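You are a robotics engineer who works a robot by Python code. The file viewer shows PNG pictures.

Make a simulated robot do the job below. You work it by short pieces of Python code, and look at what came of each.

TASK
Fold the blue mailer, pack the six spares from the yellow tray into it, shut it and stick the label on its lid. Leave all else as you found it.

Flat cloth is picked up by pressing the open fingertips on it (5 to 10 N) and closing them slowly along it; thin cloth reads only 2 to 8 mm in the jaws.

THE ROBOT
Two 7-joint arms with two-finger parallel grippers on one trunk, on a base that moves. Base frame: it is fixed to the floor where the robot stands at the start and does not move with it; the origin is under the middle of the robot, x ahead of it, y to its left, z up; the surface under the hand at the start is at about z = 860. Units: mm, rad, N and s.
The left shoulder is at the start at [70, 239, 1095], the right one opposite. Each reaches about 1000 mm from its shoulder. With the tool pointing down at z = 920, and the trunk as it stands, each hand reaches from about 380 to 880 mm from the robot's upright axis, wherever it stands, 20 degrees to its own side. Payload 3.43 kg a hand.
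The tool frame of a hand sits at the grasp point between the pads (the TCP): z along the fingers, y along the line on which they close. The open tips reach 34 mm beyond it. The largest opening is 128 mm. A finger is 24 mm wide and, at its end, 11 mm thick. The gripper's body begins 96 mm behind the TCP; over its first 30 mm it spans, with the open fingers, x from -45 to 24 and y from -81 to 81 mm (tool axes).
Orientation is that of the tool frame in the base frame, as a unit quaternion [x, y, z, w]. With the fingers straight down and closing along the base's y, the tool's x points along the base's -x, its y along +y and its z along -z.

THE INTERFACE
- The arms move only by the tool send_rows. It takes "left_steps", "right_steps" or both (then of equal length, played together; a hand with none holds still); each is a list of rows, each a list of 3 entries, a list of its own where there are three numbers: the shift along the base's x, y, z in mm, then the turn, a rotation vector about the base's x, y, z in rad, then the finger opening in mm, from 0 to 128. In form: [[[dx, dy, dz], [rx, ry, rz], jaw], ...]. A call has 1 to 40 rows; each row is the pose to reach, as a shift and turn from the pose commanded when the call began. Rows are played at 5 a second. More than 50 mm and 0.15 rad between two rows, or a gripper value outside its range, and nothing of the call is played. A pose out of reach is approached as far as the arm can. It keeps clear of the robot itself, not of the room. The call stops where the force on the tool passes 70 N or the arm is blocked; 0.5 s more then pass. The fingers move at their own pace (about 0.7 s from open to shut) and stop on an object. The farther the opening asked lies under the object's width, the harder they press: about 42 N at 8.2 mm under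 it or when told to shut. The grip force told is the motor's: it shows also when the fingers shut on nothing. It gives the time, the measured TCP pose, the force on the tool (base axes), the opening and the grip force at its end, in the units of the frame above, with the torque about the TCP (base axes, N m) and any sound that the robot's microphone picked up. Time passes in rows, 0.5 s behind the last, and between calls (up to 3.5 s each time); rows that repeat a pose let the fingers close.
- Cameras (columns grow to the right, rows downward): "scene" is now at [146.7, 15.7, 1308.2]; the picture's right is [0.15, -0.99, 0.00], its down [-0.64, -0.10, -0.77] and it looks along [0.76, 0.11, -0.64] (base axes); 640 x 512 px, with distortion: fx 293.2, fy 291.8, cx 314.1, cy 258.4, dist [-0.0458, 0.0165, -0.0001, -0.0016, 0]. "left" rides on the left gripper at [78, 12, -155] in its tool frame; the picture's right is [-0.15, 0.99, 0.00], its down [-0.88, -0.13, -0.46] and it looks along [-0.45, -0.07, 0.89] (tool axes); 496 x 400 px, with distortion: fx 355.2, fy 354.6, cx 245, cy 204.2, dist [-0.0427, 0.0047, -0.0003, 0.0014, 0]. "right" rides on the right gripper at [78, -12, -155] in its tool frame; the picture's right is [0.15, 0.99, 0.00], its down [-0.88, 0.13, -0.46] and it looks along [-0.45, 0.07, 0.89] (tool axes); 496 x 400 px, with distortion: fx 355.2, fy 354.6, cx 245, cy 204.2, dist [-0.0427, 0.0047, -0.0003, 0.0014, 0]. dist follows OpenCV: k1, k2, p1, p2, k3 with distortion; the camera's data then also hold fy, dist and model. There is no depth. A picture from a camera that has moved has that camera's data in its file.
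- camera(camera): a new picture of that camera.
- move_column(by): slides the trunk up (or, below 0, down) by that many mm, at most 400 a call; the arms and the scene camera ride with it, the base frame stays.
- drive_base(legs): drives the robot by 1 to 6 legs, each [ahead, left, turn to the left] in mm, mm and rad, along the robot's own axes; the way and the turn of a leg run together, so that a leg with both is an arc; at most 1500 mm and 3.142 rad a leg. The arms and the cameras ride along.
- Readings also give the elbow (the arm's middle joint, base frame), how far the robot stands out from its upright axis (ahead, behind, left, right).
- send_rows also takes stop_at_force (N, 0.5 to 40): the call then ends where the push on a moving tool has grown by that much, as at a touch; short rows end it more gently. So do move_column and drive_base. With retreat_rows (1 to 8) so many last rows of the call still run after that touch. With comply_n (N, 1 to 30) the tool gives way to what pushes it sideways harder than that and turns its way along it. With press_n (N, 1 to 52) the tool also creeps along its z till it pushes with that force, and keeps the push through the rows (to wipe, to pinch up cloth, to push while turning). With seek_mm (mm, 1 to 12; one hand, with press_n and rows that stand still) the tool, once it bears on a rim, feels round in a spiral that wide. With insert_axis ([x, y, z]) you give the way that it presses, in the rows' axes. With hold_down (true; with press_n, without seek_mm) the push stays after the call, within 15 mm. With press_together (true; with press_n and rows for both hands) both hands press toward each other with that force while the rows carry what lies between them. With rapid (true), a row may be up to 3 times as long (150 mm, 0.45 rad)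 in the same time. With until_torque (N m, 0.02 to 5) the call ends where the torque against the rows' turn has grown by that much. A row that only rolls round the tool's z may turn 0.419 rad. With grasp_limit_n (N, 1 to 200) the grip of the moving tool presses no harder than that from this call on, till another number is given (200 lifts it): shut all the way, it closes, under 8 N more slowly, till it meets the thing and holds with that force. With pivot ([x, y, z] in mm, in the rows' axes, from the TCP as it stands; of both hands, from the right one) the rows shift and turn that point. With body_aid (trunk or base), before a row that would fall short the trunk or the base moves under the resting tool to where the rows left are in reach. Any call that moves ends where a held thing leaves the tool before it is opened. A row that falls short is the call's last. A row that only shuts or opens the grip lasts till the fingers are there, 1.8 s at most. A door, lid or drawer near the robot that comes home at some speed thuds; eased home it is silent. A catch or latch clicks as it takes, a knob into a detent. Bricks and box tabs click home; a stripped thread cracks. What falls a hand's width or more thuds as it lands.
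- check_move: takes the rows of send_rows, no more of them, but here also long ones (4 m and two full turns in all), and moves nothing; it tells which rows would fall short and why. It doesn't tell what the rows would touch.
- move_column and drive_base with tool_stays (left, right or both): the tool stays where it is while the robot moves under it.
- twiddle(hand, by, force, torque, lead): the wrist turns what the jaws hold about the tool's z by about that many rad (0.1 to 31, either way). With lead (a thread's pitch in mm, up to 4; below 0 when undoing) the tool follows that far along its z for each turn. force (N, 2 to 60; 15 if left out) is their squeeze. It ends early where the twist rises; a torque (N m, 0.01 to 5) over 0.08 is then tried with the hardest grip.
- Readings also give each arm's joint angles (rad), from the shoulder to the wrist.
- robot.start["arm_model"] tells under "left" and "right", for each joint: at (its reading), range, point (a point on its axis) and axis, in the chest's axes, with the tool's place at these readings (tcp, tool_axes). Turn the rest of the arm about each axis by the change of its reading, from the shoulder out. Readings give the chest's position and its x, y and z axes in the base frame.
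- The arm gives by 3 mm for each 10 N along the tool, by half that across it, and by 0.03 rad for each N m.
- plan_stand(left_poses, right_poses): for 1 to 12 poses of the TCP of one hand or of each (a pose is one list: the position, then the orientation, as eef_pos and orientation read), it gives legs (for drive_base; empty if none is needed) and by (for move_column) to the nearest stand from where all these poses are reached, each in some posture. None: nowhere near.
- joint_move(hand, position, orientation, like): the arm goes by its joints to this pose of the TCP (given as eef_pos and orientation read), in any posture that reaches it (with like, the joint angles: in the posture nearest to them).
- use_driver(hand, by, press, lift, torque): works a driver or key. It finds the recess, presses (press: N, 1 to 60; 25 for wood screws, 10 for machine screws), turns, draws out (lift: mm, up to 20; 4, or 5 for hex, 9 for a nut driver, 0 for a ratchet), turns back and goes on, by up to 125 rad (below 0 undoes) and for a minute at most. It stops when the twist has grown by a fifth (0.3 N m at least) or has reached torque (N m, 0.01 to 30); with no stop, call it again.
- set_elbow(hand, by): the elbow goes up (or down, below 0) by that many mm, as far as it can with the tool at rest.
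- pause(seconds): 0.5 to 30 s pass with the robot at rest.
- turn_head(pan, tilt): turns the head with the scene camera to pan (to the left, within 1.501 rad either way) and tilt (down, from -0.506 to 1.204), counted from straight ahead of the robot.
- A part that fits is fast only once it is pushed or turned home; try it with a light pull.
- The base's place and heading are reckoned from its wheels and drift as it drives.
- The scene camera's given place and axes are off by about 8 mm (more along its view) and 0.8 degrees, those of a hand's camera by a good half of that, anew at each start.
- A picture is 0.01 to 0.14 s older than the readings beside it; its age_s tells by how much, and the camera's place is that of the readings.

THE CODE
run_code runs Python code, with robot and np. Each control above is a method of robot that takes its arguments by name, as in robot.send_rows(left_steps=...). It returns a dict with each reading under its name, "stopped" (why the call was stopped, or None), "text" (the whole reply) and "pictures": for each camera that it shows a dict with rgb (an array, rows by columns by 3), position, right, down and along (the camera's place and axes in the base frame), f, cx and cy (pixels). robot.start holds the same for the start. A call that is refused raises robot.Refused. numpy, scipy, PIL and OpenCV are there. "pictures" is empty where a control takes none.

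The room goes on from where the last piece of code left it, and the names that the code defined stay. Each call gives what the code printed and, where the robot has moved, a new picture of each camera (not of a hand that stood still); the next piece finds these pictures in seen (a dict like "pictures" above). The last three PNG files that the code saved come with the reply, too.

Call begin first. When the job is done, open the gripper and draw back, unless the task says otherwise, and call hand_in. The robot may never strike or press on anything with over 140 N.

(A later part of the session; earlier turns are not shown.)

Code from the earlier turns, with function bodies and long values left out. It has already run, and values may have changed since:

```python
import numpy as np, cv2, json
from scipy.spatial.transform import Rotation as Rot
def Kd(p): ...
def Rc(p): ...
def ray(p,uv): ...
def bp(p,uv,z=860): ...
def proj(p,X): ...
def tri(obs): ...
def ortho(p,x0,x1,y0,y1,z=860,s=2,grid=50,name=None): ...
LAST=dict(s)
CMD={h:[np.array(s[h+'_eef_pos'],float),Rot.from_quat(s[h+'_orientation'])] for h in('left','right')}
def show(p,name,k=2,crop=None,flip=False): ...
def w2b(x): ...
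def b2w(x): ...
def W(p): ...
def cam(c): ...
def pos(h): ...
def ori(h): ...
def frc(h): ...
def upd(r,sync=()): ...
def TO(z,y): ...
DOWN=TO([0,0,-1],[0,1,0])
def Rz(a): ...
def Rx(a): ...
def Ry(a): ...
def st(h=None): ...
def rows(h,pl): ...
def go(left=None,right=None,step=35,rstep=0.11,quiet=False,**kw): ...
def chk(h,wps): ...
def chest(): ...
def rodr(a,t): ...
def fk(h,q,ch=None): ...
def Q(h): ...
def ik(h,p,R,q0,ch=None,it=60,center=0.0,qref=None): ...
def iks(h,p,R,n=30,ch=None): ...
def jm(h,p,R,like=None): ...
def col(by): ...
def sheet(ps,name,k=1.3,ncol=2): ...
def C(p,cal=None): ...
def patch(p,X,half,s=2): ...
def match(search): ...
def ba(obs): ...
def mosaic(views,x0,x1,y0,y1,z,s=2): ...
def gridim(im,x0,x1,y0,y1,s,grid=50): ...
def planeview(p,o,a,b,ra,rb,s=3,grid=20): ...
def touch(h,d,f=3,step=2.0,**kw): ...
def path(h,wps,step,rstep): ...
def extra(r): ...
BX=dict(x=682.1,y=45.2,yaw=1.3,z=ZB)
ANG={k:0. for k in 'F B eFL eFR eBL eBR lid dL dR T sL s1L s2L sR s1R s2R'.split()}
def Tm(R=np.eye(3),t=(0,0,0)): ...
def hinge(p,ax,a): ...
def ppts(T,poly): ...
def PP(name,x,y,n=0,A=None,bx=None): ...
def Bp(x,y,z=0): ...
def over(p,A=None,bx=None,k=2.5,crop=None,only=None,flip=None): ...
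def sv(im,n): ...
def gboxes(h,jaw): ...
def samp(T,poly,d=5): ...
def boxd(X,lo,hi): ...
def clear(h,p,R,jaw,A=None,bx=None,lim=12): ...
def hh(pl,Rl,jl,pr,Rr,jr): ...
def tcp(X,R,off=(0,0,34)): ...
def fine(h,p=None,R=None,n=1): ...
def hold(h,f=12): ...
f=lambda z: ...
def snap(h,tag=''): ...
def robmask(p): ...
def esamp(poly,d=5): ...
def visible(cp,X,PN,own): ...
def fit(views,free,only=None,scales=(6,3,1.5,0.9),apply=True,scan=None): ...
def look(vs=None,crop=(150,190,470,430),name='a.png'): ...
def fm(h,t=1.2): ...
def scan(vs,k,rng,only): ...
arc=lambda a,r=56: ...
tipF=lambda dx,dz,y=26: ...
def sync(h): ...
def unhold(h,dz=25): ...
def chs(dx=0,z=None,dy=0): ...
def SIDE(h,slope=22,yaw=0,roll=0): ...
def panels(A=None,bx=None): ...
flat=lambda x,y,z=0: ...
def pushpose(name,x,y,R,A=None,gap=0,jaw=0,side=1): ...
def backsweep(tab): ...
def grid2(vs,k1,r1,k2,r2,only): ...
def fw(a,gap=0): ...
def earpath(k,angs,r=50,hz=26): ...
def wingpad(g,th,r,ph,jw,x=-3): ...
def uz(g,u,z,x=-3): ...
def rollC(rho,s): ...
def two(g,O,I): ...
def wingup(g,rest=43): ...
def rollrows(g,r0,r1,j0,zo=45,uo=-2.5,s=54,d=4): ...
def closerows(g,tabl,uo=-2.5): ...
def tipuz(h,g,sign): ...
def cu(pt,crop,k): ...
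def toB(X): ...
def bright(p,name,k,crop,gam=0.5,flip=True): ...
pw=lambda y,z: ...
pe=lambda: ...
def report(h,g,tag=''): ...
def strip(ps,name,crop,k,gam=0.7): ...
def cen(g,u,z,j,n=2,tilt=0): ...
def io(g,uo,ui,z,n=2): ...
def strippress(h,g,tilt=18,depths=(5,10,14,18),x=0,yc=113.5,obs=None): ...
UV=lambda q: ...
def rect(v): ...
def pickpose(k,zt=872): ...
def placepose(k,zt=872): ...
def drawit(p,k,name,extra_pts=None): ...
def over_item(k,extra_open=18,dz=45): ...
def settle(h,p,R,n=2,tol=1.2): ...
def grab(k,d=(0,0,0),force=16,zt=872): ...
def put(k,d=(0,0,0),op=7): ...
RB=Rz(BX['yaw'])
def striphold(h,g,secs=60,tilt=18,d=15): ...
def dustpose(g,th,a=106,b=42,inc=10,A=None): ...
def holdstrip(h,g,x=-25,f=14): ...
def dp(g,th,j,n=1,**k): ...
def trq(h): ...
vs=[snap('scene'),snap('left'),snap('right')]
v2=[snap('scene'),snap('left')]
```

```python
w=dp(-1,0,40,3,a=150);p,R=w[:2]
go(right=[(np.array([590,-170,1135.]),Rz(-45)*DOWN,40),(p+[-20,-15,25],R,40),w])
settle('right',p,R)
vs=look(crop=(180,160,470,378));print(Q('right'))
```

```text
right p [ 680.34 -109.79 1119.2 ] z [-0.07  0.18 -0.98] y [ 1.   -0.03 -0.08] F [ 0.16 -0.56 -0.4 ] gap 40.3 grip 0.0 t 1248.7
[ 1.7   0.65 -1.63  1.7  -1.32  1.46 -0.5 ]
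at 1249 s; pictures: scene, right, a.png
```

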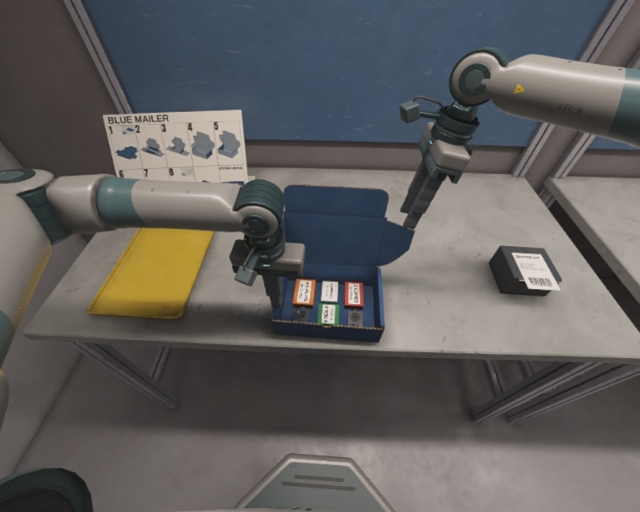

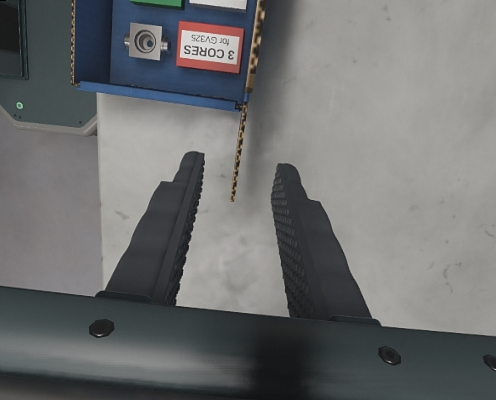

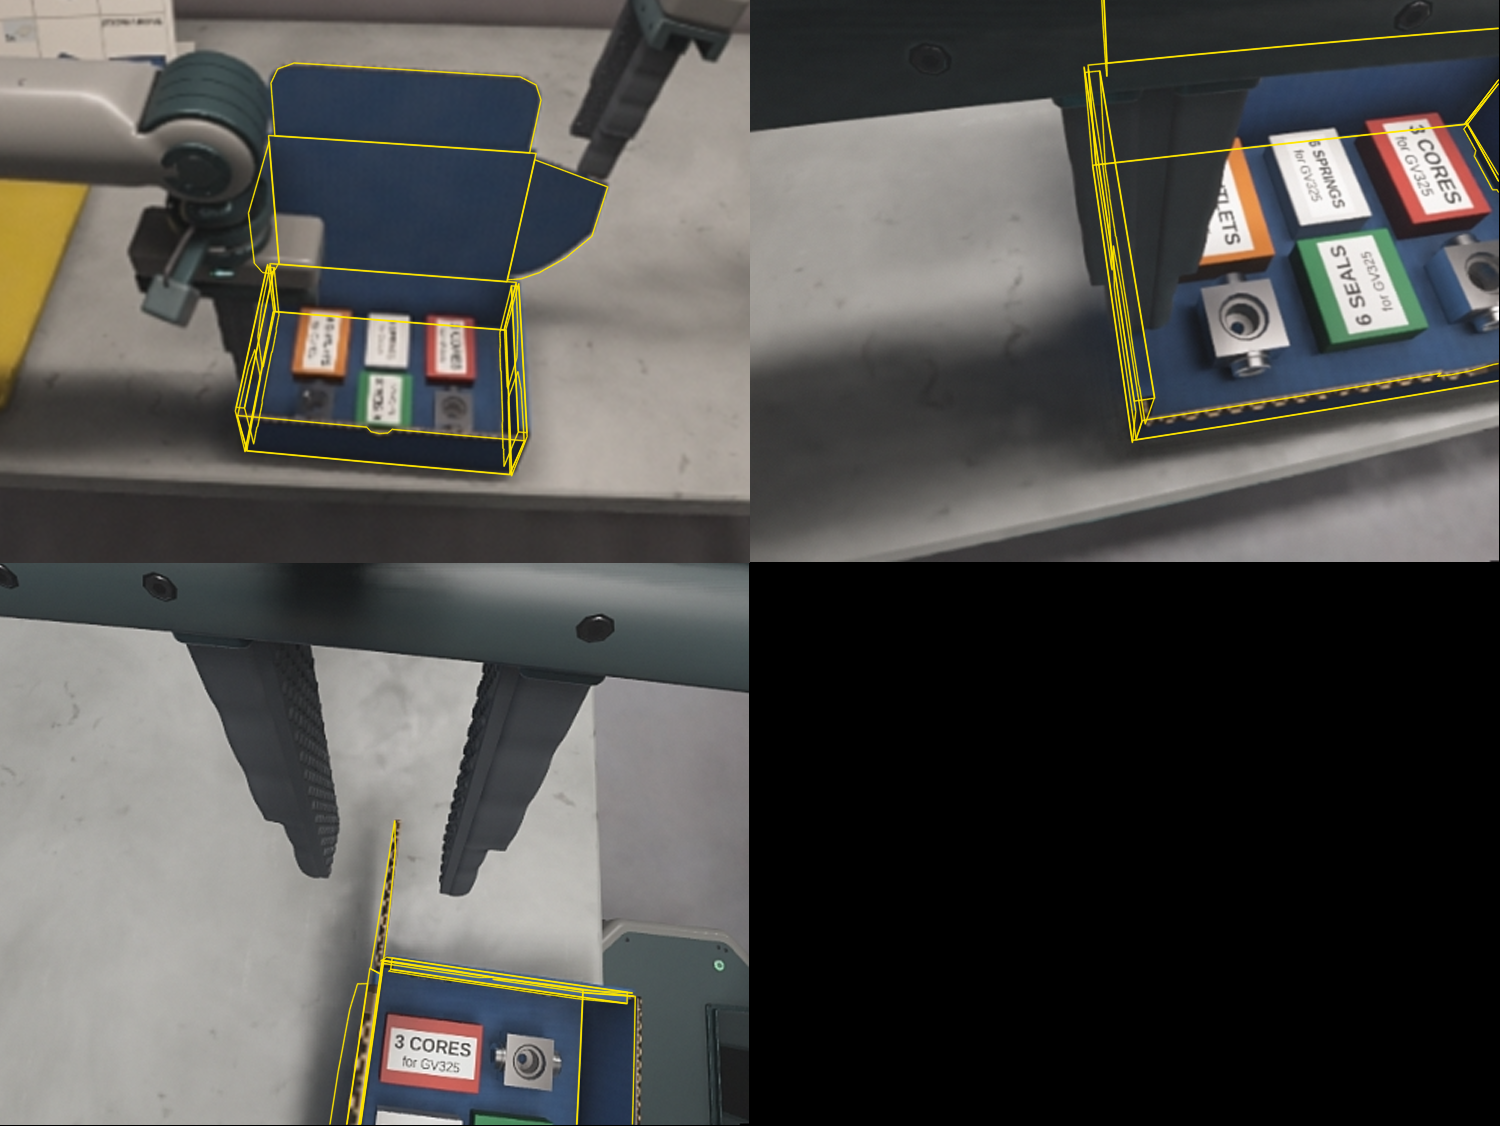

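```python
go(right=[dp(-1,0,40,2)],step=15,quiet=True);go(right=[dp(-1,0,5,6)],quiet=True);st('right')
for a0,a1 in ((0,35),(35,70),(70,106)):
    go(right=[dp(-1,t,5) for t in np.linspace(a0,a1,7)[1:]],quiet=True);print(a1,frc('right'),LAST['right_finger_gap'],'holder',frc('left'))
for s in (1,29,30):
    r=robot.pause(seconds=s);upd(r);print(extra(r),b2w(LAST['right_mean force']))
go(right=[dp(-1,t,j) for t,j in ((98,10),(90,20),(85,30))]+[dp(-1,85,30,3)],quiet=True)
go(right=[dp(-1,85,30,3,a=155)],quiet=True)
go(left=[(CMD['left'][0]+[0,0,45],None,0,2),(np.array([530,165,1060.]),RB*Ry(-20)*DOWN,100,2)],quiet=True)
vs=[snap('scene'),snap('left'),snap('right')]
ANG['dR']=85;print('free',fit(vs,['dR','dL','lid'],only=['dR','dL','lid','T'],scales=(2,1.5,0.9)));look(vs,crop=(180,160,470,378))
```

```text
right p [ 676.5  -111.77 1077.3 ] z [-0.08  0.18 -0.98] y [ 1.   -0.02 -0.08] F [0.08 0.29 0.3 ] gap 3.8 grip 0.0 t 1252.1
35 [ 1.42 -0.48 -2.7 ] 4.4 holder [ 0.28 -0.49 13.9 ]
70 [ 0.41 -1.97 -0.5 ] 4.2 holder [ 0.34 -0.3  12.9 ]
106 [-0.44 -2.06 -0.2 ] 4.2 holder [ 0.85  0.08 14.  ]
[] [ 0.19 -1.4  -0.17]
[] [ 0.18 -1.14 -0.45]
[] [ 0.16 -0.91 -0.31]
{'dR': 79.3, 'dL': 78.9, 'lid': -1.0}
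free ({'dR': np.float64(79.35), 'dL': np.float64(78.875), 'lid': np.float64(-1.0)}, {})
at 1322 s; pictures: scene, right, left, a.png
```

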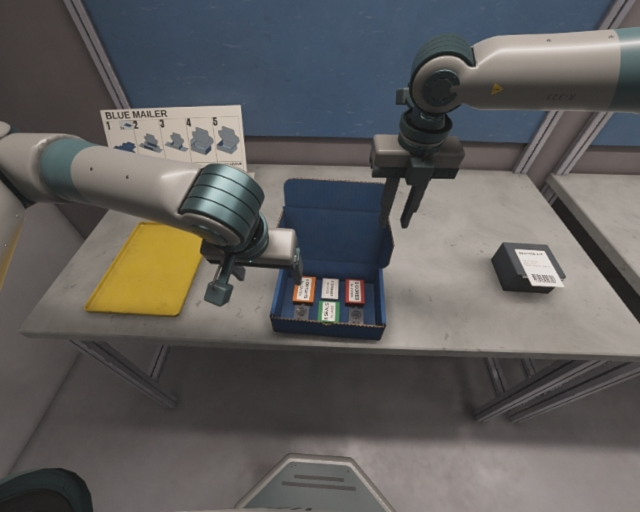

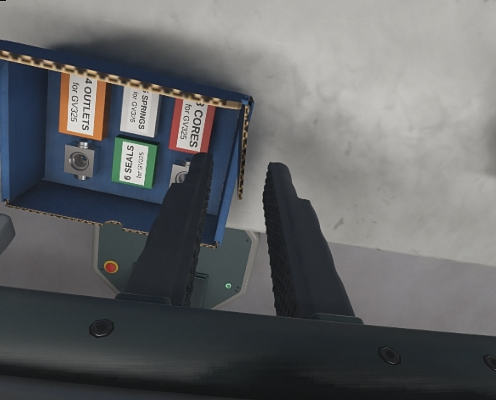

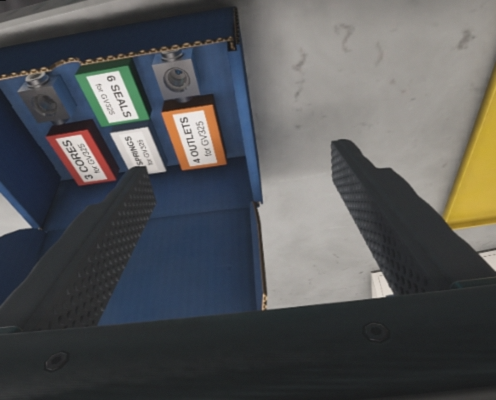

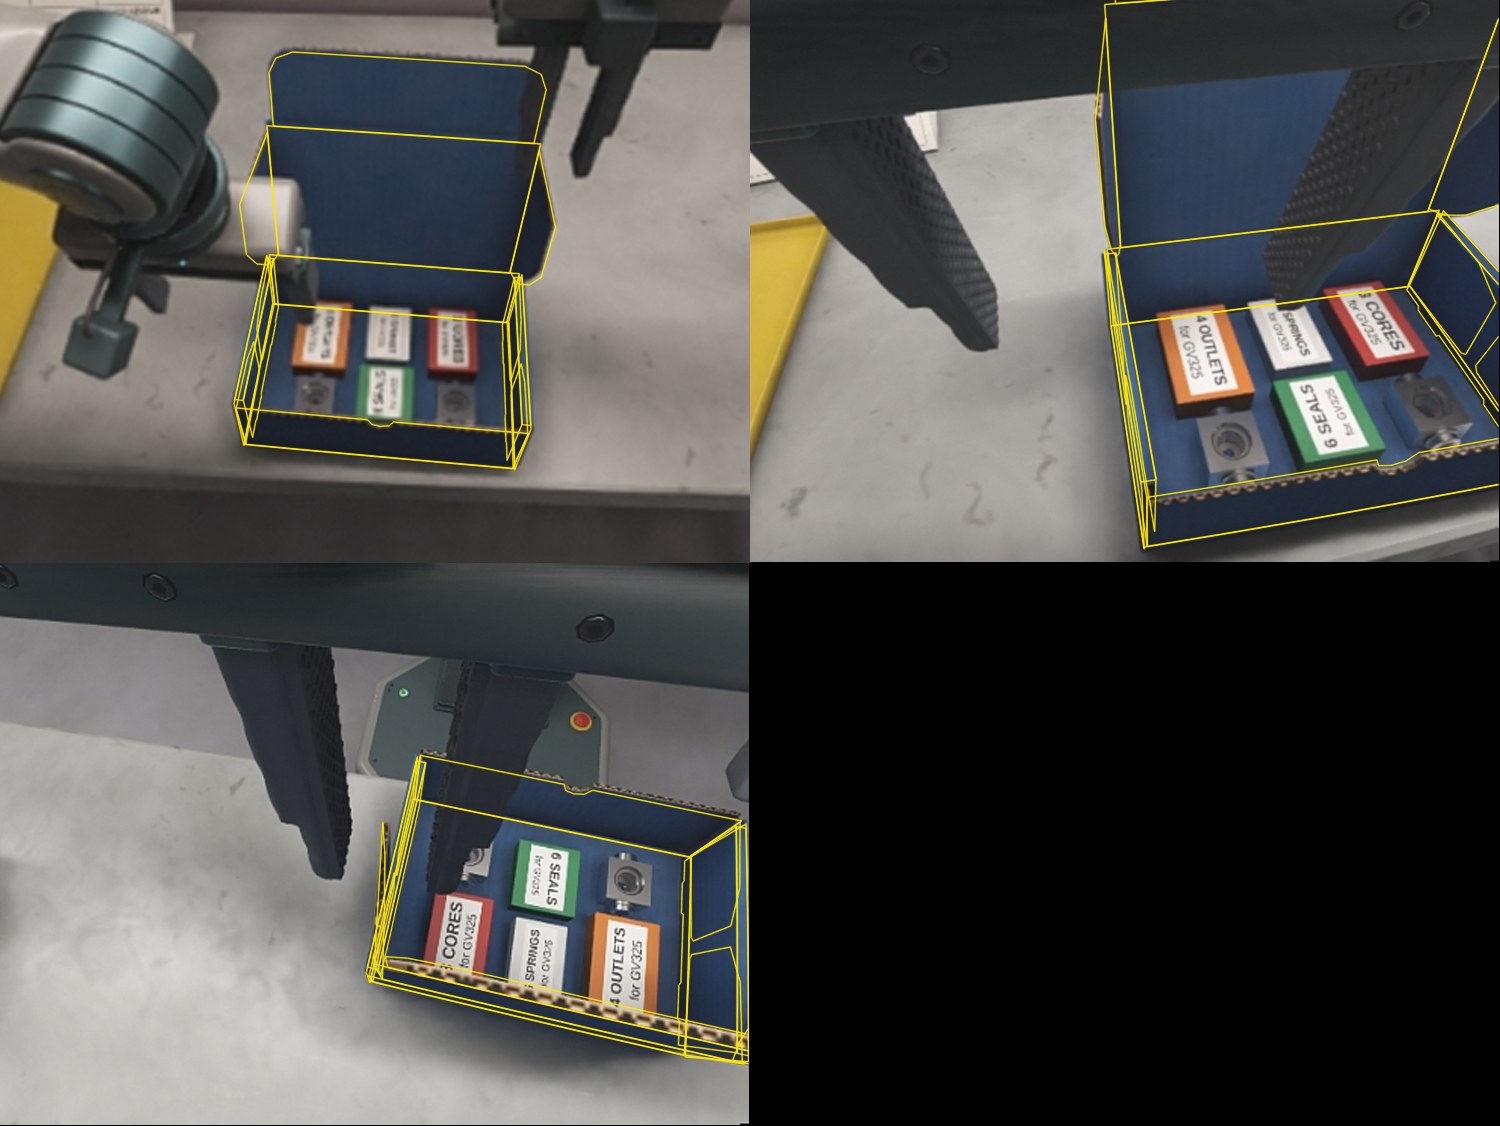

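```python
ANG.update(F=85.5,lid=-1.5)
for th in (80,100,118):
    a=dp(1,th,5);b=dp(-1,th,5);print(th,hh(a[0],a[1],5,b[0],b[1],5))
a=dp(1,85,34);b=dp(-1,85,34);print(hh(a[0],a[1],34,b[0],b[1],34))
go(left=[(np.array([590,190,1130.]),DOWN,34),dp(1,79,34,3,a=155)],right=[dp(-1,79,34,3,a=155)],quiet=True)
for h,g in(('left',1),('right',-1)): settle(h,*dp(g,79,34,a=155)[:2])
go(left=[dp(1,79,34,2)],right=[dp(-1,79,34,2)],step=12,quiet=True);st()
go(left=[dp(1,79,5,5)]+[dp(1,t,5) for t in np.linspace(79,117,8)[1:]],right=[dp(-1,79,5,5)]+[dp(-1,t,5) for t in np.linspace(79,117,8)[1:]]);
r=robot.pause(seconds=30);upd(r);print(extra(r))
seq=((108,10),(98,20),(90,32))
go(left=[dp(1,t,j) for t,j in seq]+[dp(1,88,32,3)],right=[dp(-1,t,j) for t,j in seq]+[dp(-1,88,32,3)],quiet=True)
go(left=[dp(1,88,32,3,a=155)],right=[dp(-1,88,32,3,a=155)],quiet=True)
vs=[snap('scene'),snap('left'),snap('right')]
ANG.update(dR=86,dL=86);print('free',fit(vs,['dR','dL','lid'],only=['dR','dL','lid','T'],scales=(2,1.5,0.9)));look(vs,crop=(180,160,470,378))
```

```text
80 (104.9, 'body', 'body')
100 (57.4, 'body', 'body')
118 (12.8, 'body', 'body')
(96.9, 'body', 'body')
left p [ 634.26  168.2  1079.9 ] z [ 0.11 -0.04 -0.99] y [ 0.22  0.97 -0.01] F [ 0.19 -0.46  0.2 ] gap 33.8 grip 0.0 t 1328.1
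right p [ 627.53  -71.43 1082.3 ] z [ 0.11  0.02 -0.99] y [ 0.16 -0.99 -0.  ] F [ 0.72 -0.81 -0.6 ] gap 34.3 grip 0.1 t 1328.1
left p [ 636.91  138.1  1080.1 ] z [ 0.1   0.07 -0.99] y [-0.42  0.91  0.03] F [-0.85  1.47  0.  ] gap 5.5 grip 0.6 t 1331.3
right p [ 631.68  -40.66 1080.5 ] z [ 0.09 -0.09 -0.99] y [-0.48 -0.88  0.03] F [-0.18 -0.68 -0.6 ] gap 4.8 grip 1.3 t 1331.3
[]
{'dR': 86.9, 'dL': 87.3, 'lid': -1.3}
free ({'dR': np.float64(86.875), 'dL': np.float64(87.275), 'lid': np.float64(-1.275)}, {})
at 1365 s; pictures: scene, right, left, a.png
```

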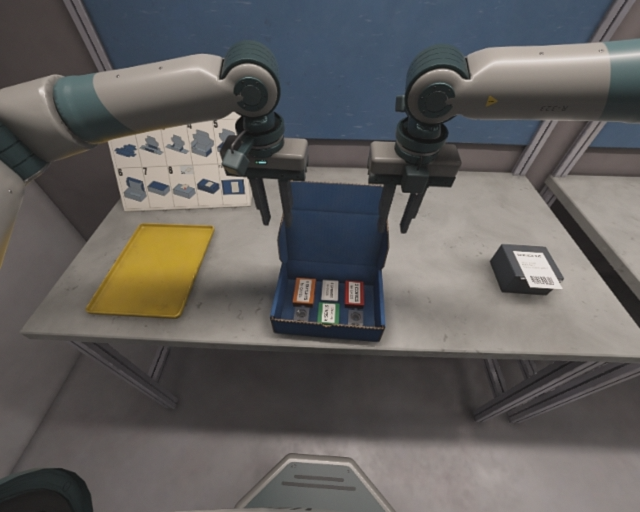

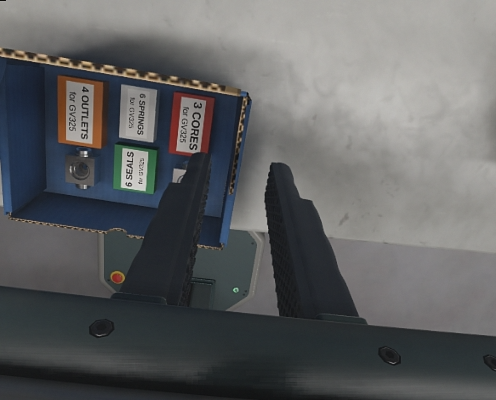

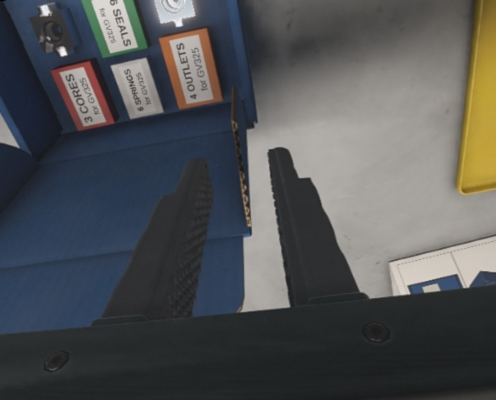

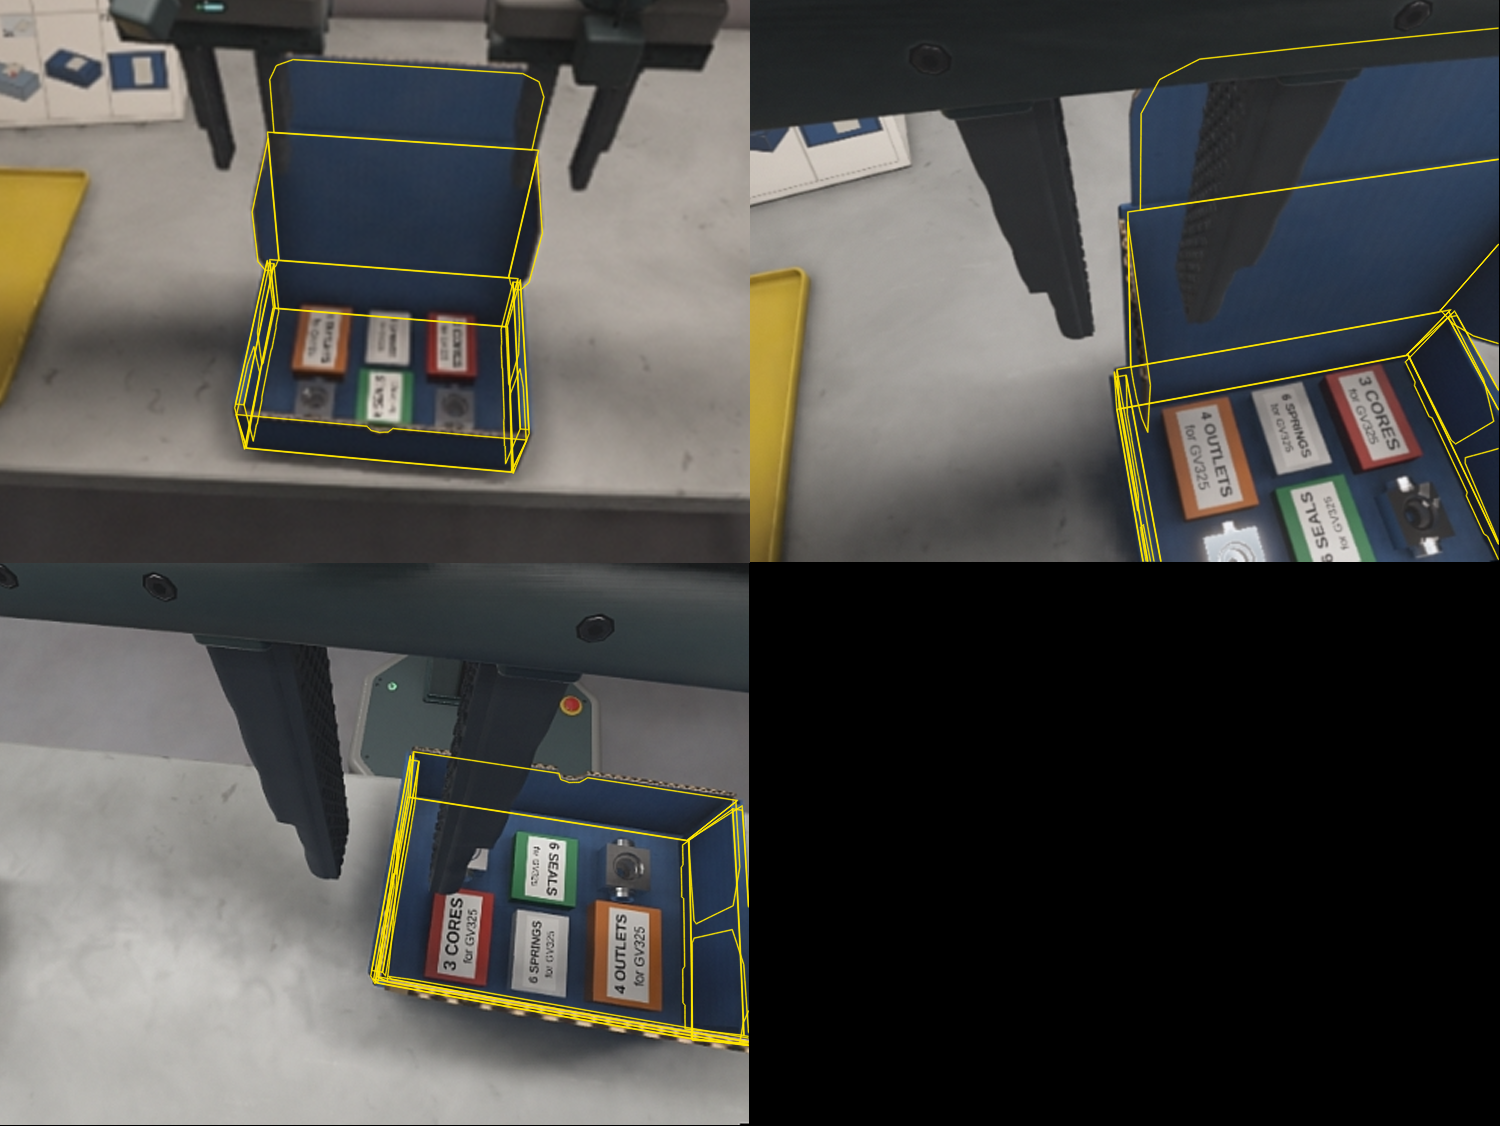

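```python
def tuckpose(g,th,r=28,y=15,inc=45,flip=False,A=None):
    A={**(A or {}),'T':th};T=panels(A)['T'][0];er=T[:3,0];eb=g*T[:3,1]
    X=(T@np.array([307.5+r,g*y,-1.5,1]))[:3]
    z=-np.cos(np.radians(inc))*er-np.sin(np.radians(inc))*eb
    x=eb-z*(eb@z);x/=np.linalg.norm(x)
    if flip:x=-x
    R=Rot.from_matrix(np.c_[x,np.cross(z,x),z])
    return tcp(X,R),R
for dx in (0,-80):
  for h,g,flip in (('left',1,False),('right',-1,True),('left',1,True)):
   for inc in (40,55):
    q=Q(h);print(h,'dx',dx,'flip',flip,'inc',inc)
    if h=='left' and flip: q=q.copy();q[6]=2.5
    for th in (0,35,70,110):
        p,R=tuckpose(g,th,inc=inc,flip=flip);q,e,a=ik(h,p,R,q,chs(dx=dx),it=100,center=0.1,qref=q.copy())
        print('  ',th,p.round(),q.round(2),round(e,1),round(a,3),{k:v for k,v in clear(h,p,R,6,{'T':th},lim=20).items() if k!='T'} if dx==0 else '')
```

```text
left dx 0 flip False inc 40
   0 [ 683.   83. 1145.] [ 1.33  0.57 -1.13  1.68  1.8  -1.32 -0.53] 0.0 0.0 {}
   35 [ 652.   84. 1138.] [ 1.2   0.71 -1.11  2.16  1.18 -1.08 -0.43] 0.0 0.0 {}
   70 [ 630.   85. 1114.] [ 0.84  0.75 -1.08  2.39  0.33 -0.91 -0.47] 0.0 0.0 {}
   110 [ 627.   85. 1077.] [ 0.26  0.57 -0.75  2.17 -0.54 -0.22 -0.65] 0.1 0.0 {'lid': (14.9, 'f-')}
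left dx 0 flip False inc 55
   0 [ 683.   89. 1139.] [ 1.16  0.63 -1.01  1.7   1.9  -1.17 -0.68] 0.0 0.0 {'lid': (18.2, 'f-')}
   35 [ 655.   90. 1133.] [ 1.02  0.76 -0.98  2.06  1.44 -0.86 -0.79] 0.0 0.0 {'lid': (18.2, 'f-')}
   70 [ 636.   91. 1112.] [ 0.73  0.8  -0.91  2.23  0.86 -0.55 -0.98] 0.0 0.0 {'lid': (18.2, 'f-')}
   110 [ 633.   91. 1079.] [ 0.48  0.75 -0.91  2.07  0.41  0.03 -1.39] 0.0 0.0 {'lid': (12.9, 'f-'), 'dL': (4.9, 'f-u')}
right dx 0 flip True inc 40
   0 [ 681.    9. 1145.] [ 1.48  0.64 -1.37  1.73 -1.26  1.13 -0.49] 0.0 0.0 {}
   35 [ 649.   10. 1138.] [ 1.38  0.75 -1.35  2.2  -2.04  0.96 -0.22] 0.0 0.0 {}
   70 [ 627.   11. 1114.] [ 0.72  0.66 -0.94  2.42 -2.83  1.06 -0.55] 0.1 0.001 {}
   110 [ 624.   11. 1077.] [ 0.08  0.36 -0.51  2.19 -2.83  0.26 -1.68] 0.0 0.0 {'lid': (14.8, 'f-')}
right dx 0 flip True inc 55
   0 [ 681.    3. 1139.] [ 1.31  0.72 -1.25  1.76 -1.16  0.96 -0.65] 0.0 0.001 {'lid': (18.2, 'f-')}
   35 [ 653.    4. 1133.] [ 1.21  0.83 -1.24  2.12 -1.81  0.68 -0.58] 0.0 0.0 {'lid': (18.2, 'f-')}
   70 [ 633.    5. 1112.] [ 0.83  0.84 -1.08  2.28 -2.6   0.55 -0.63] 0.0 0.0 {'lid': (18.2, 'f-')}
   110 [ 630.    5. 1079.] [ 0.39  0.69 -0.81  2.12 -2.83  0.07 -1.36] 0.0 0.0 {'lid': (13.0, 'f-'), 'dR': (5.2, 'f-u')}
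left dx 0 flip True inc 40
   0 [ 683.   83. 1145.] [ 1.38  0.59 -1.2   1.68  1.84 -1.27  2.59] 0.0 0.0 {}
   35 [ 652.   84. 1138.] [ 1.25  0.73 -1.18  2.16  1.18 -1.02  2.74] 0.0 0.0 {}
   70 [ 630.   85. 1114.] [ 0.89  0.77 -1.14  2.39  0.3  -0.9   2.73] 0.0 0.0 {}
   110 [ 627.   85. 1077.] [ 0.28  0.59 -0.78  2.17 -0.64 -0.24  2.6 ] 0.1 0.0 {'lid': (14.9, 'f+')}
left dx 0 flip True inc 55
   0 [ 683.   89. 1139.] [ 1.22  0.66 -1.09  1.7   1.96 -1.11  2.44] 0.0 0.0 {'lid': (18.2, 'f+')}
   35 [ 655.   90. 1133.] [ 1.09  0.79 -1.07  2.07  1.45 -0.79  2.36] 0.0 0.0 {'lid': (18.2, 'f+')}
   70 [ 636.   91. 1112.] [ 0.78  0.82 -0.98  2.23  0.82 -0.52  2.22] 0.0 0.0 {'lid': (18.2, 'f+')}
   110 [ 633.   91. 1079.] [ 0.48  0.75 -0.91  2.07  0.34  0.03  1.83] 0.0 0.0 {'lid': (12.9, 'f+'), 'dL': (4.9, 'f+u')}
left dx -80 flip False inc 40
   0 [ 683.   83. 1145.] [ 1.37  0.45 -1.11  1.34  1.82 -1.4  -0.74] 0.1 0.0 
   35 [ 652.   84. 1138.] [ 1.22  0.64 -1.09  1.89  1.28 -1.04 -0.65] 0.0 0.0 
   70 [ 630.   85. 1114.] [ 0.87  0.69 -1.01  2.15  0.5  -0.78 -0.65] 0.0 0.0 
   110 [ 627.   85. 1077.] [ 0.38  0.5  -0.71  1.96 -0.18 -0.11 -0.95] 0.0 0.0 
left dx -80 flip False inc 55
   0 [ 683.   89. 1139.] [ 1.22  0.5  -0.98  1.36  1.92 -1.29 -0.86] 0.1 0.0 
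   35 [ 655.   90. 1133.] [ 1.05  0.65 -0.94  1.79  1.56 -0.92 -1.02] 0.0 0.0 
   70 [ 636.   91. 1112.] [ 0.82  0.72 -0.91  1.99  1.15 -0.52 -1.28] 0.0 0.0 
   110 [ 633.   91. 1079.] [ 0.76  0.74 -1.15  1.84  0.79  0.18 -1.62] 0.0 0.0 
right dx -80 flip True inc 40
   0 [ 681.    9. 1145.] [ 1.47  0.51 -1.32  1.4  -1.21  1.23 -0.69] 0.1 0.0 
   35 [ 649.   10. 1138.] [ 1.38  0.69 -1.33  1.94 -1.9   0.91 -0.46] 0.0 0.0 
   70 [ 627.   11. 1114.] [ 1.    0.72 -1.19  2.19 -2.82  0.83 -0.39] 0.0 0.0 
   110 [ 624.   11. 1077.] [ 0.28  0.38 -0.57  1.99 -2.83  0.19 -1.57] 0.0 0.0 
right dx -80 flip True inc 55
   0 [ 681.    3. 1139.] [ 1.31  0.58 -1.19  1.43 -1.11  1.11 -0.83] 0.0 0.001 
   35 [ 653.    4. 1133.] [ 1.21  0.73 -1.2   1.85 -1.6   0.72 -0.86] 0.0 0.0 
   70 [ 633.    5. 1112.] [ 0.9   0.76 -1.06  2.04 -2.3   0.47 -0.92] 0.0 0.0 
   110 [ 630.    5. 1079.] [ 0.6   0.67 -0.93  1.89 -2.77 -0.04 -1.32] 0.0 0.0 
left dx -80 flip True inc 40
   0 [ 683.   83. 1145.] [ 1.4   0.46 -1.18  1.34  1.87 -1.36  2.39] 0.0 0.0 
   35 [ 652.   84. 1138.] [ 1.27  0.66 -1.17  1.89  1.3  -0.99  2.51] 0.0 0.0 
   70 [ 630.   85. 1114.] [ 0.91  0.71 -1.06  2.15  0.48 -0.76  2.54] 0.0 0.0 
   110 [ 627.   85. 1077.] [ 0.38  0.51 -0.72  1.96 -0.24 -0.12  2.26] 0.0 0.0 
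left dx -80 flip True inc 55
   0 [ 683.   89. 1139.] [ 1.26  0.52 -1.07  1.36  1.99 -1.24  2.26] 0.0 0.0 
   35 [ 655.   90. 1133.] [ 1.12  0.68 -1.04  1.79  1.6  -0.84  2.13] 0.0 0.0 
   70 [ 636.   91. 1112.] [ 0.87  0.75 -0.99  1.99  1.12 -0.47  1.92] 0.0 0.0 
   110 [ 633.   91. 1079.] [ 0.75  0.73 -1.13  1.84  0.73  0.18  1.57] 0.0 0.0
at 1365 s; pictures: none, as the robot has not moved
```

```python
go(left=[(np.array([610,220,1160.]),DOWN,40)],right=[(np.array([610,-140,1160.]),Rz(-170)*DOWN,40),(np.array([600,-200,1150.]),Rz(-85)*DOWN,60),(np.array([600,-170,1080.]),DOWN,100)],quiet=True)
r=robot.drive_base(legs=[[-70,0,0]]);upd(r,('left','right'));print(extra(r),b2w([*LAST['robot x, y, heading'][:2],0]))
R=RB*Ry(-18)*DOWN
go(left=[(np.array([535,150,1090.]),R,128,3)],right=[(np.array([535,-70,1090.]),R,128,3)])
vs=[snap('scene'),snap('left'),snap('right')]
print(fit(vs,['x','y','yaw','F','B','lid','dL','dR'],only=['base','F','B','lid','dR','dL','sL','s1L','sR','s1R','T'],scales=(3,2,1.5,0.9)))
RB=Rz(BX['yaw']);ey=RB.apply([0,1,0])
look(vs,crop=(200,150,450,338))
```

```text
[] [-2.22 42.6   0.  ]
left p [ 534.44  148.5  1090.6 ] z [ 0.31 -0.01 -0.95] y [0.03 1.   0.  ] F [-0.46  0.23  0.6 ] gap 128.0 grip 0.1 t 1374.4
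right p [ 532.63  -68.74 1093.8 ] z [ 0.31 -0.01 -0.95] y [0.03 1.   0.  ] F [-0.88 -0.18  0.1 ] gap 127.9 grip 0.0 t 1374.4
   off target by 4.7 mm 0.005 rad
{'x': 584.4, 'y': 47.3, 'yaw': -1.7, 'F': 88.0, 'B': 87.5, 'lid': -3.2, 'dL': 89.0, 'dR': 85.6}
({'F': np.float64(87.975), 'B': np.float64(87.55), 'lid': np.float64(-3.2250000000000005), 'dL': np.float64(88.97500000000001), 'dR': np.float64(85.575)}, {'x': np.float64(584.4499999999999), 'y': np.float64(47.325), 'yaw': np.float64(-1.7424999999999997)})
at 1374 s; pictures: scene, right, left, a.png
```

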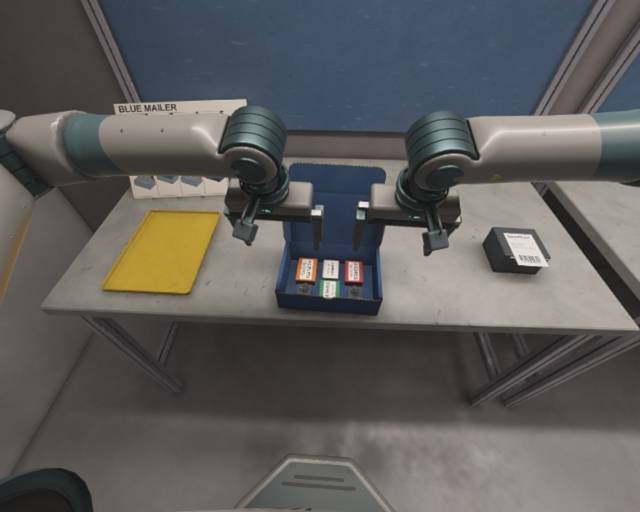

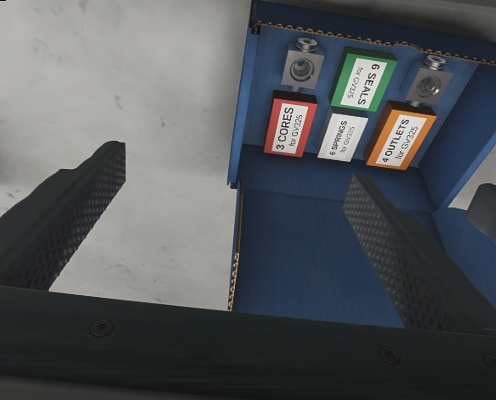

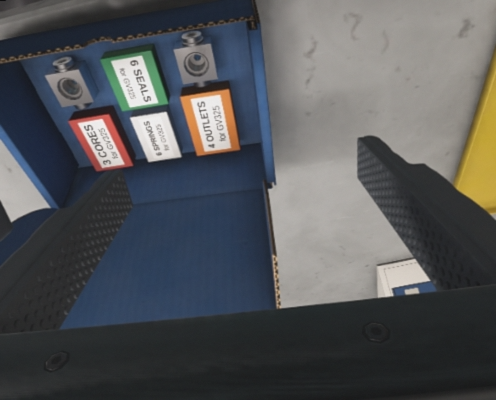

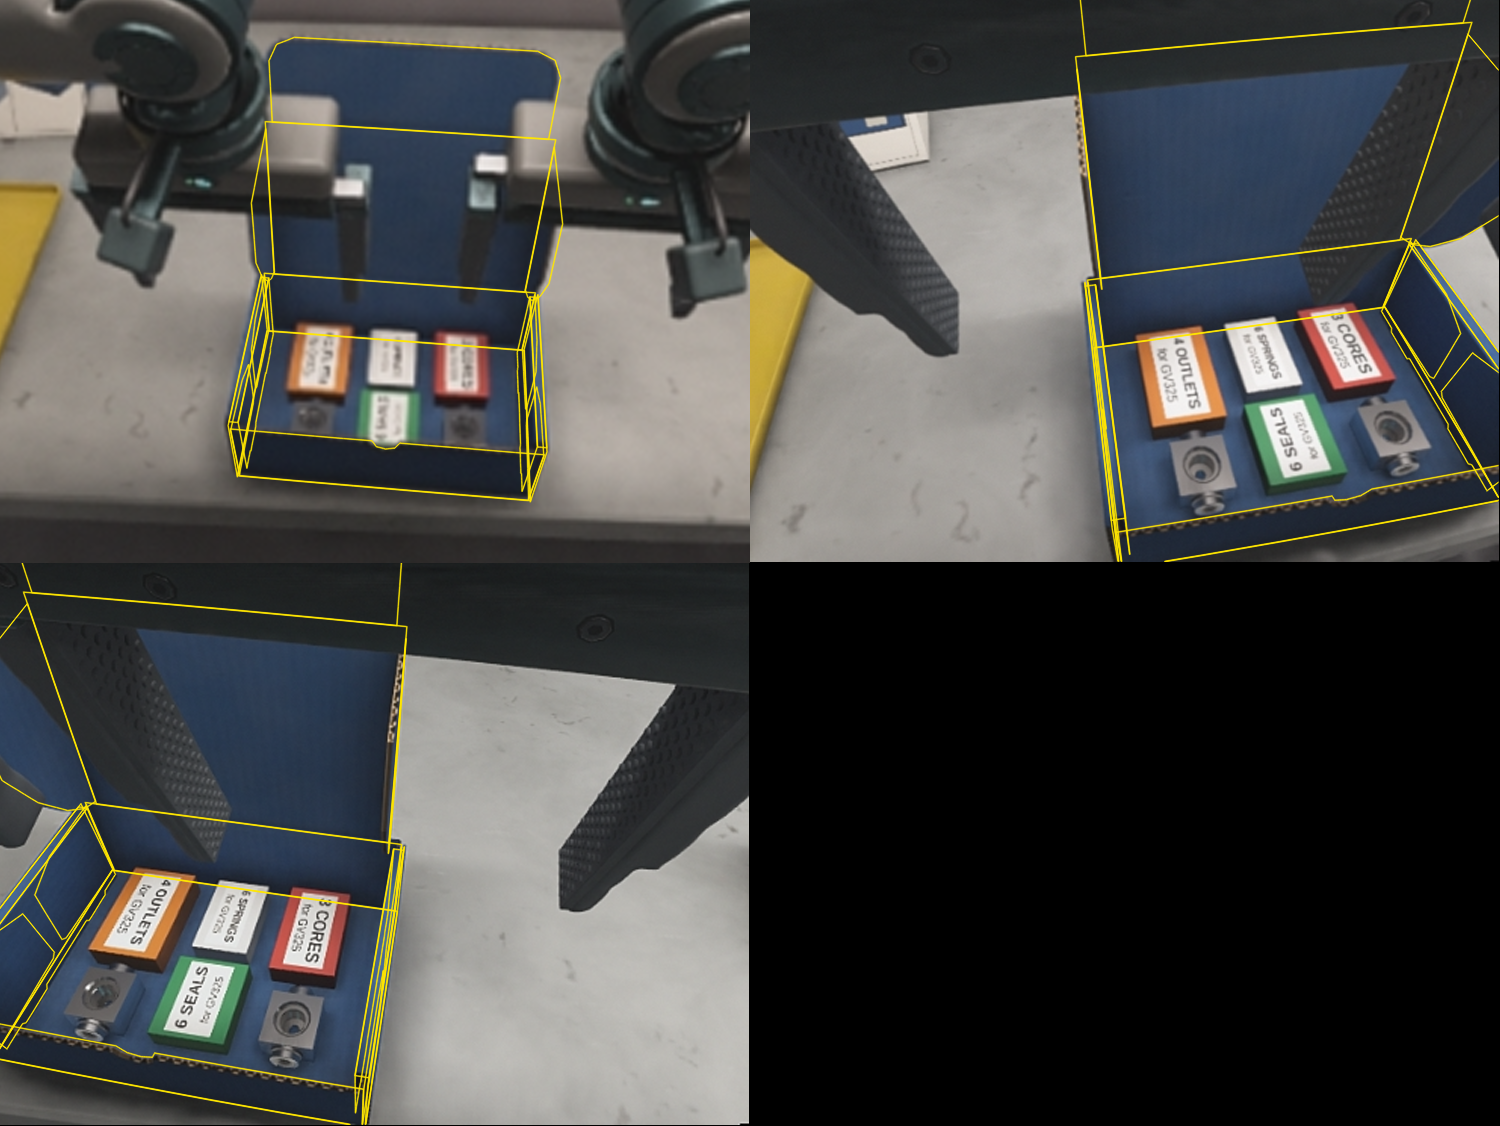

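```python
BX.update(y=47.8);ANG.update(dL=87.3,dR=86.8,F=87)
def tp(th,j,n=1,**k):
    p,R=tuckpose(1,th,**k);return (p,R,j,n)
pre=tp(0,40,3,r=95)
wps=[(np.array([560,170,1180.]),Rz(-30)*DOWN,40),(pre[0]+[-50,20,25],pre[1],40),pre]
go(right=[(np.array([590,-190,1050.]),Rz(50)*Ry(-25)*DOWN,110)],quiet=True)
chk('left',wps+[tp(t,6) for t in (0,20,40,60,80,95,108)])
print({k:v for k,v in clear('left',*tp(108,6)[:3],{'T':108},lim=25).items()})
go(left=wps);settle('left',*pre[:2]);print(Q('left'))
vs=look(crop=(200,120,450,308))
```

```text
every row is in reach
{'lid': (14.9, 'f-'), 'T': (1.5, 'f-'), 'dL': (18.7, 'body')}
left p [ 693.44   83.75 1210.6 ] z [-0.09 -0.71 -0.7 ] y [ 0.99 -0.03 -0.1 ] F [ 0.25  0.55 -0.4 ] gap 40.2 grip 0.1 t 1382.2
   off target by 3.0 mm 0.002 rad
[ 1.41  0.44 -1.05  1.3   1.9  -1.45 -0.72]
at 1384 s; pictures: scene, right, left, a.png
```

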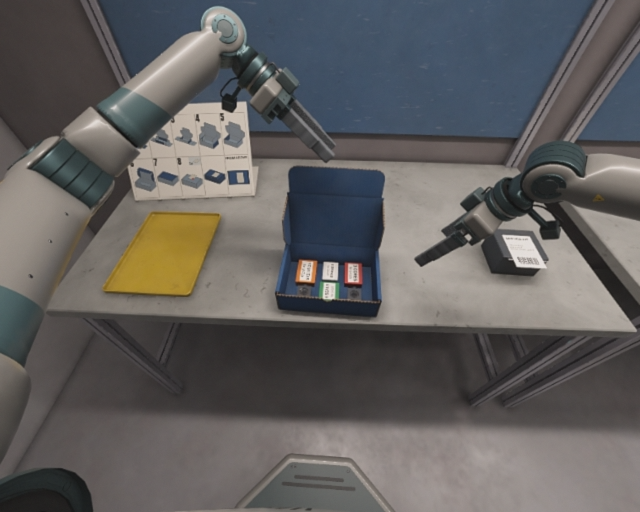

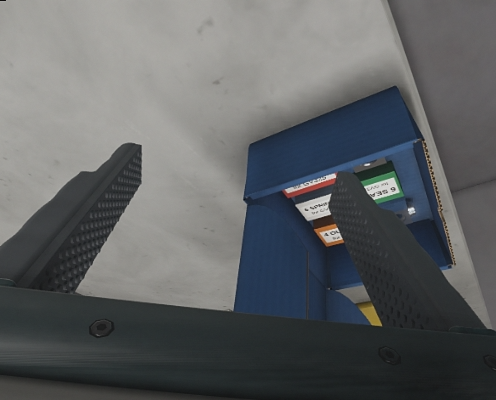

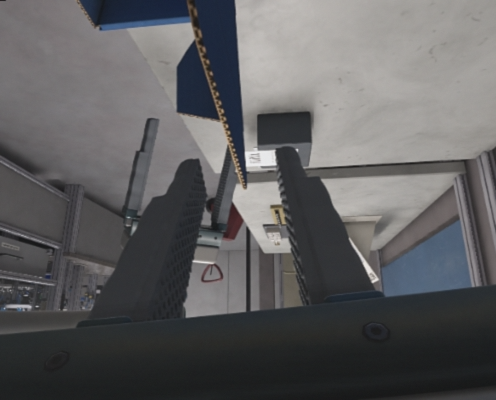

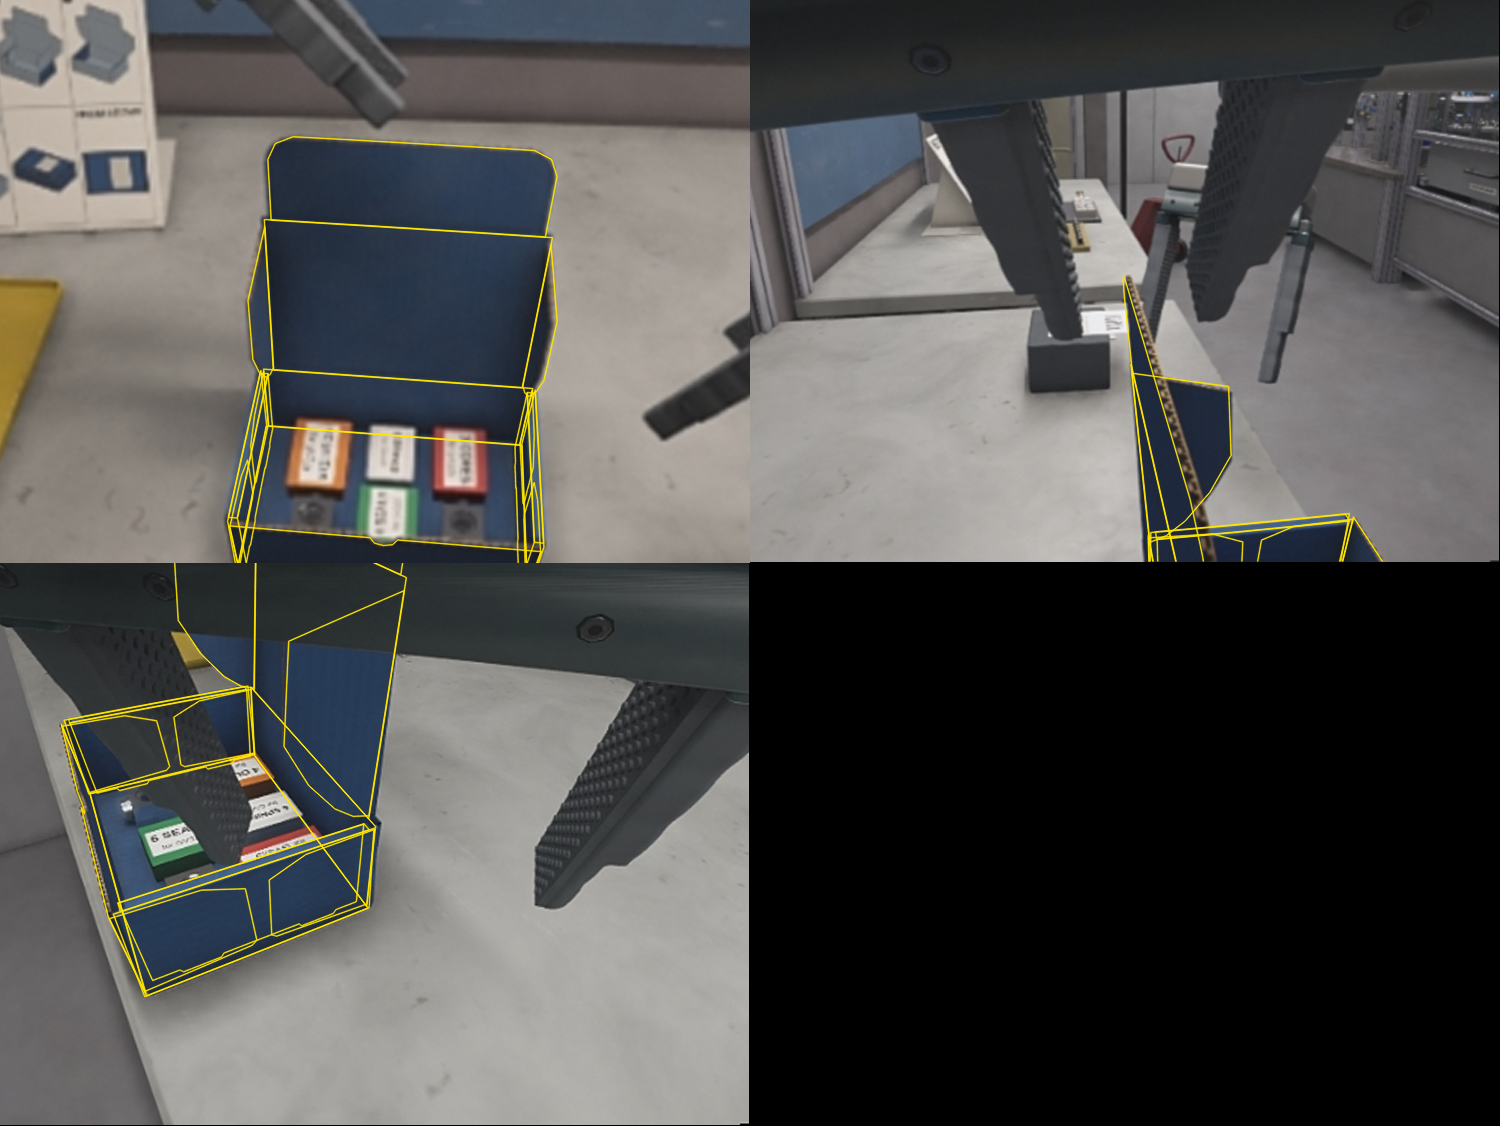

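```python
go(left=[tp(0,40,2)],step=15,quiet=True);go(left=[tp(0,5.5,6)],quiet=True);st('left')
for a0,a1 in ((0,30),(30,60),(60,85),(85,106)):
    r=go(left=[tp(t,5.5) for t in np.linspace(a0,a1,9)[1:]],quiet=True);print(a1,frc('left'),(pos('left')-tp(a1,5)[0]).round(1),Q('left'),LAST['left_elbow'])
    if r['stopped'] or np.linalg.norm(frc('left'))>12: break
ANG['T']=a1-3
vs=look(crop=(200,120,450,308))
```

```text
left p [ 689.89   83.65 1143.3 ] z [-0.09 -0.71 -0.7 ] y [ 0.99 -0.03 -0.1 ] F [-1.26 -0.08 -0.7 ] gap 6.3 grip 0.0 t 1386.8
30 [-2.57  0.06  1.7 ] [-0.3 -1.1  1.2] [ 1.23  0.64 -1.09  1.8   1.49 -1.03 -0.74] [262.8, 605.8, 1199.9]
60 [-1.08  1.01  1.6 ] [0.5 0.3 1.6] [ 1.02  0.73 -1.07  2.08  0.89 -0.76 -0.7 ] [210.3, 623.7, 1142.8]
STOPPED stopped in row 6 (left hand): the held thing left the tool; the commanded pose is now the measured one
85 [-1.17  1.45  1.4 ] [ 3.8  0.6 11.1] [ 0.88  0.73 -1.03  2.13  0.6  -0.65 -0.73] [183.6, 619.2, 1100.3]
at 1393 s; pictures: scene, left, a.png
```

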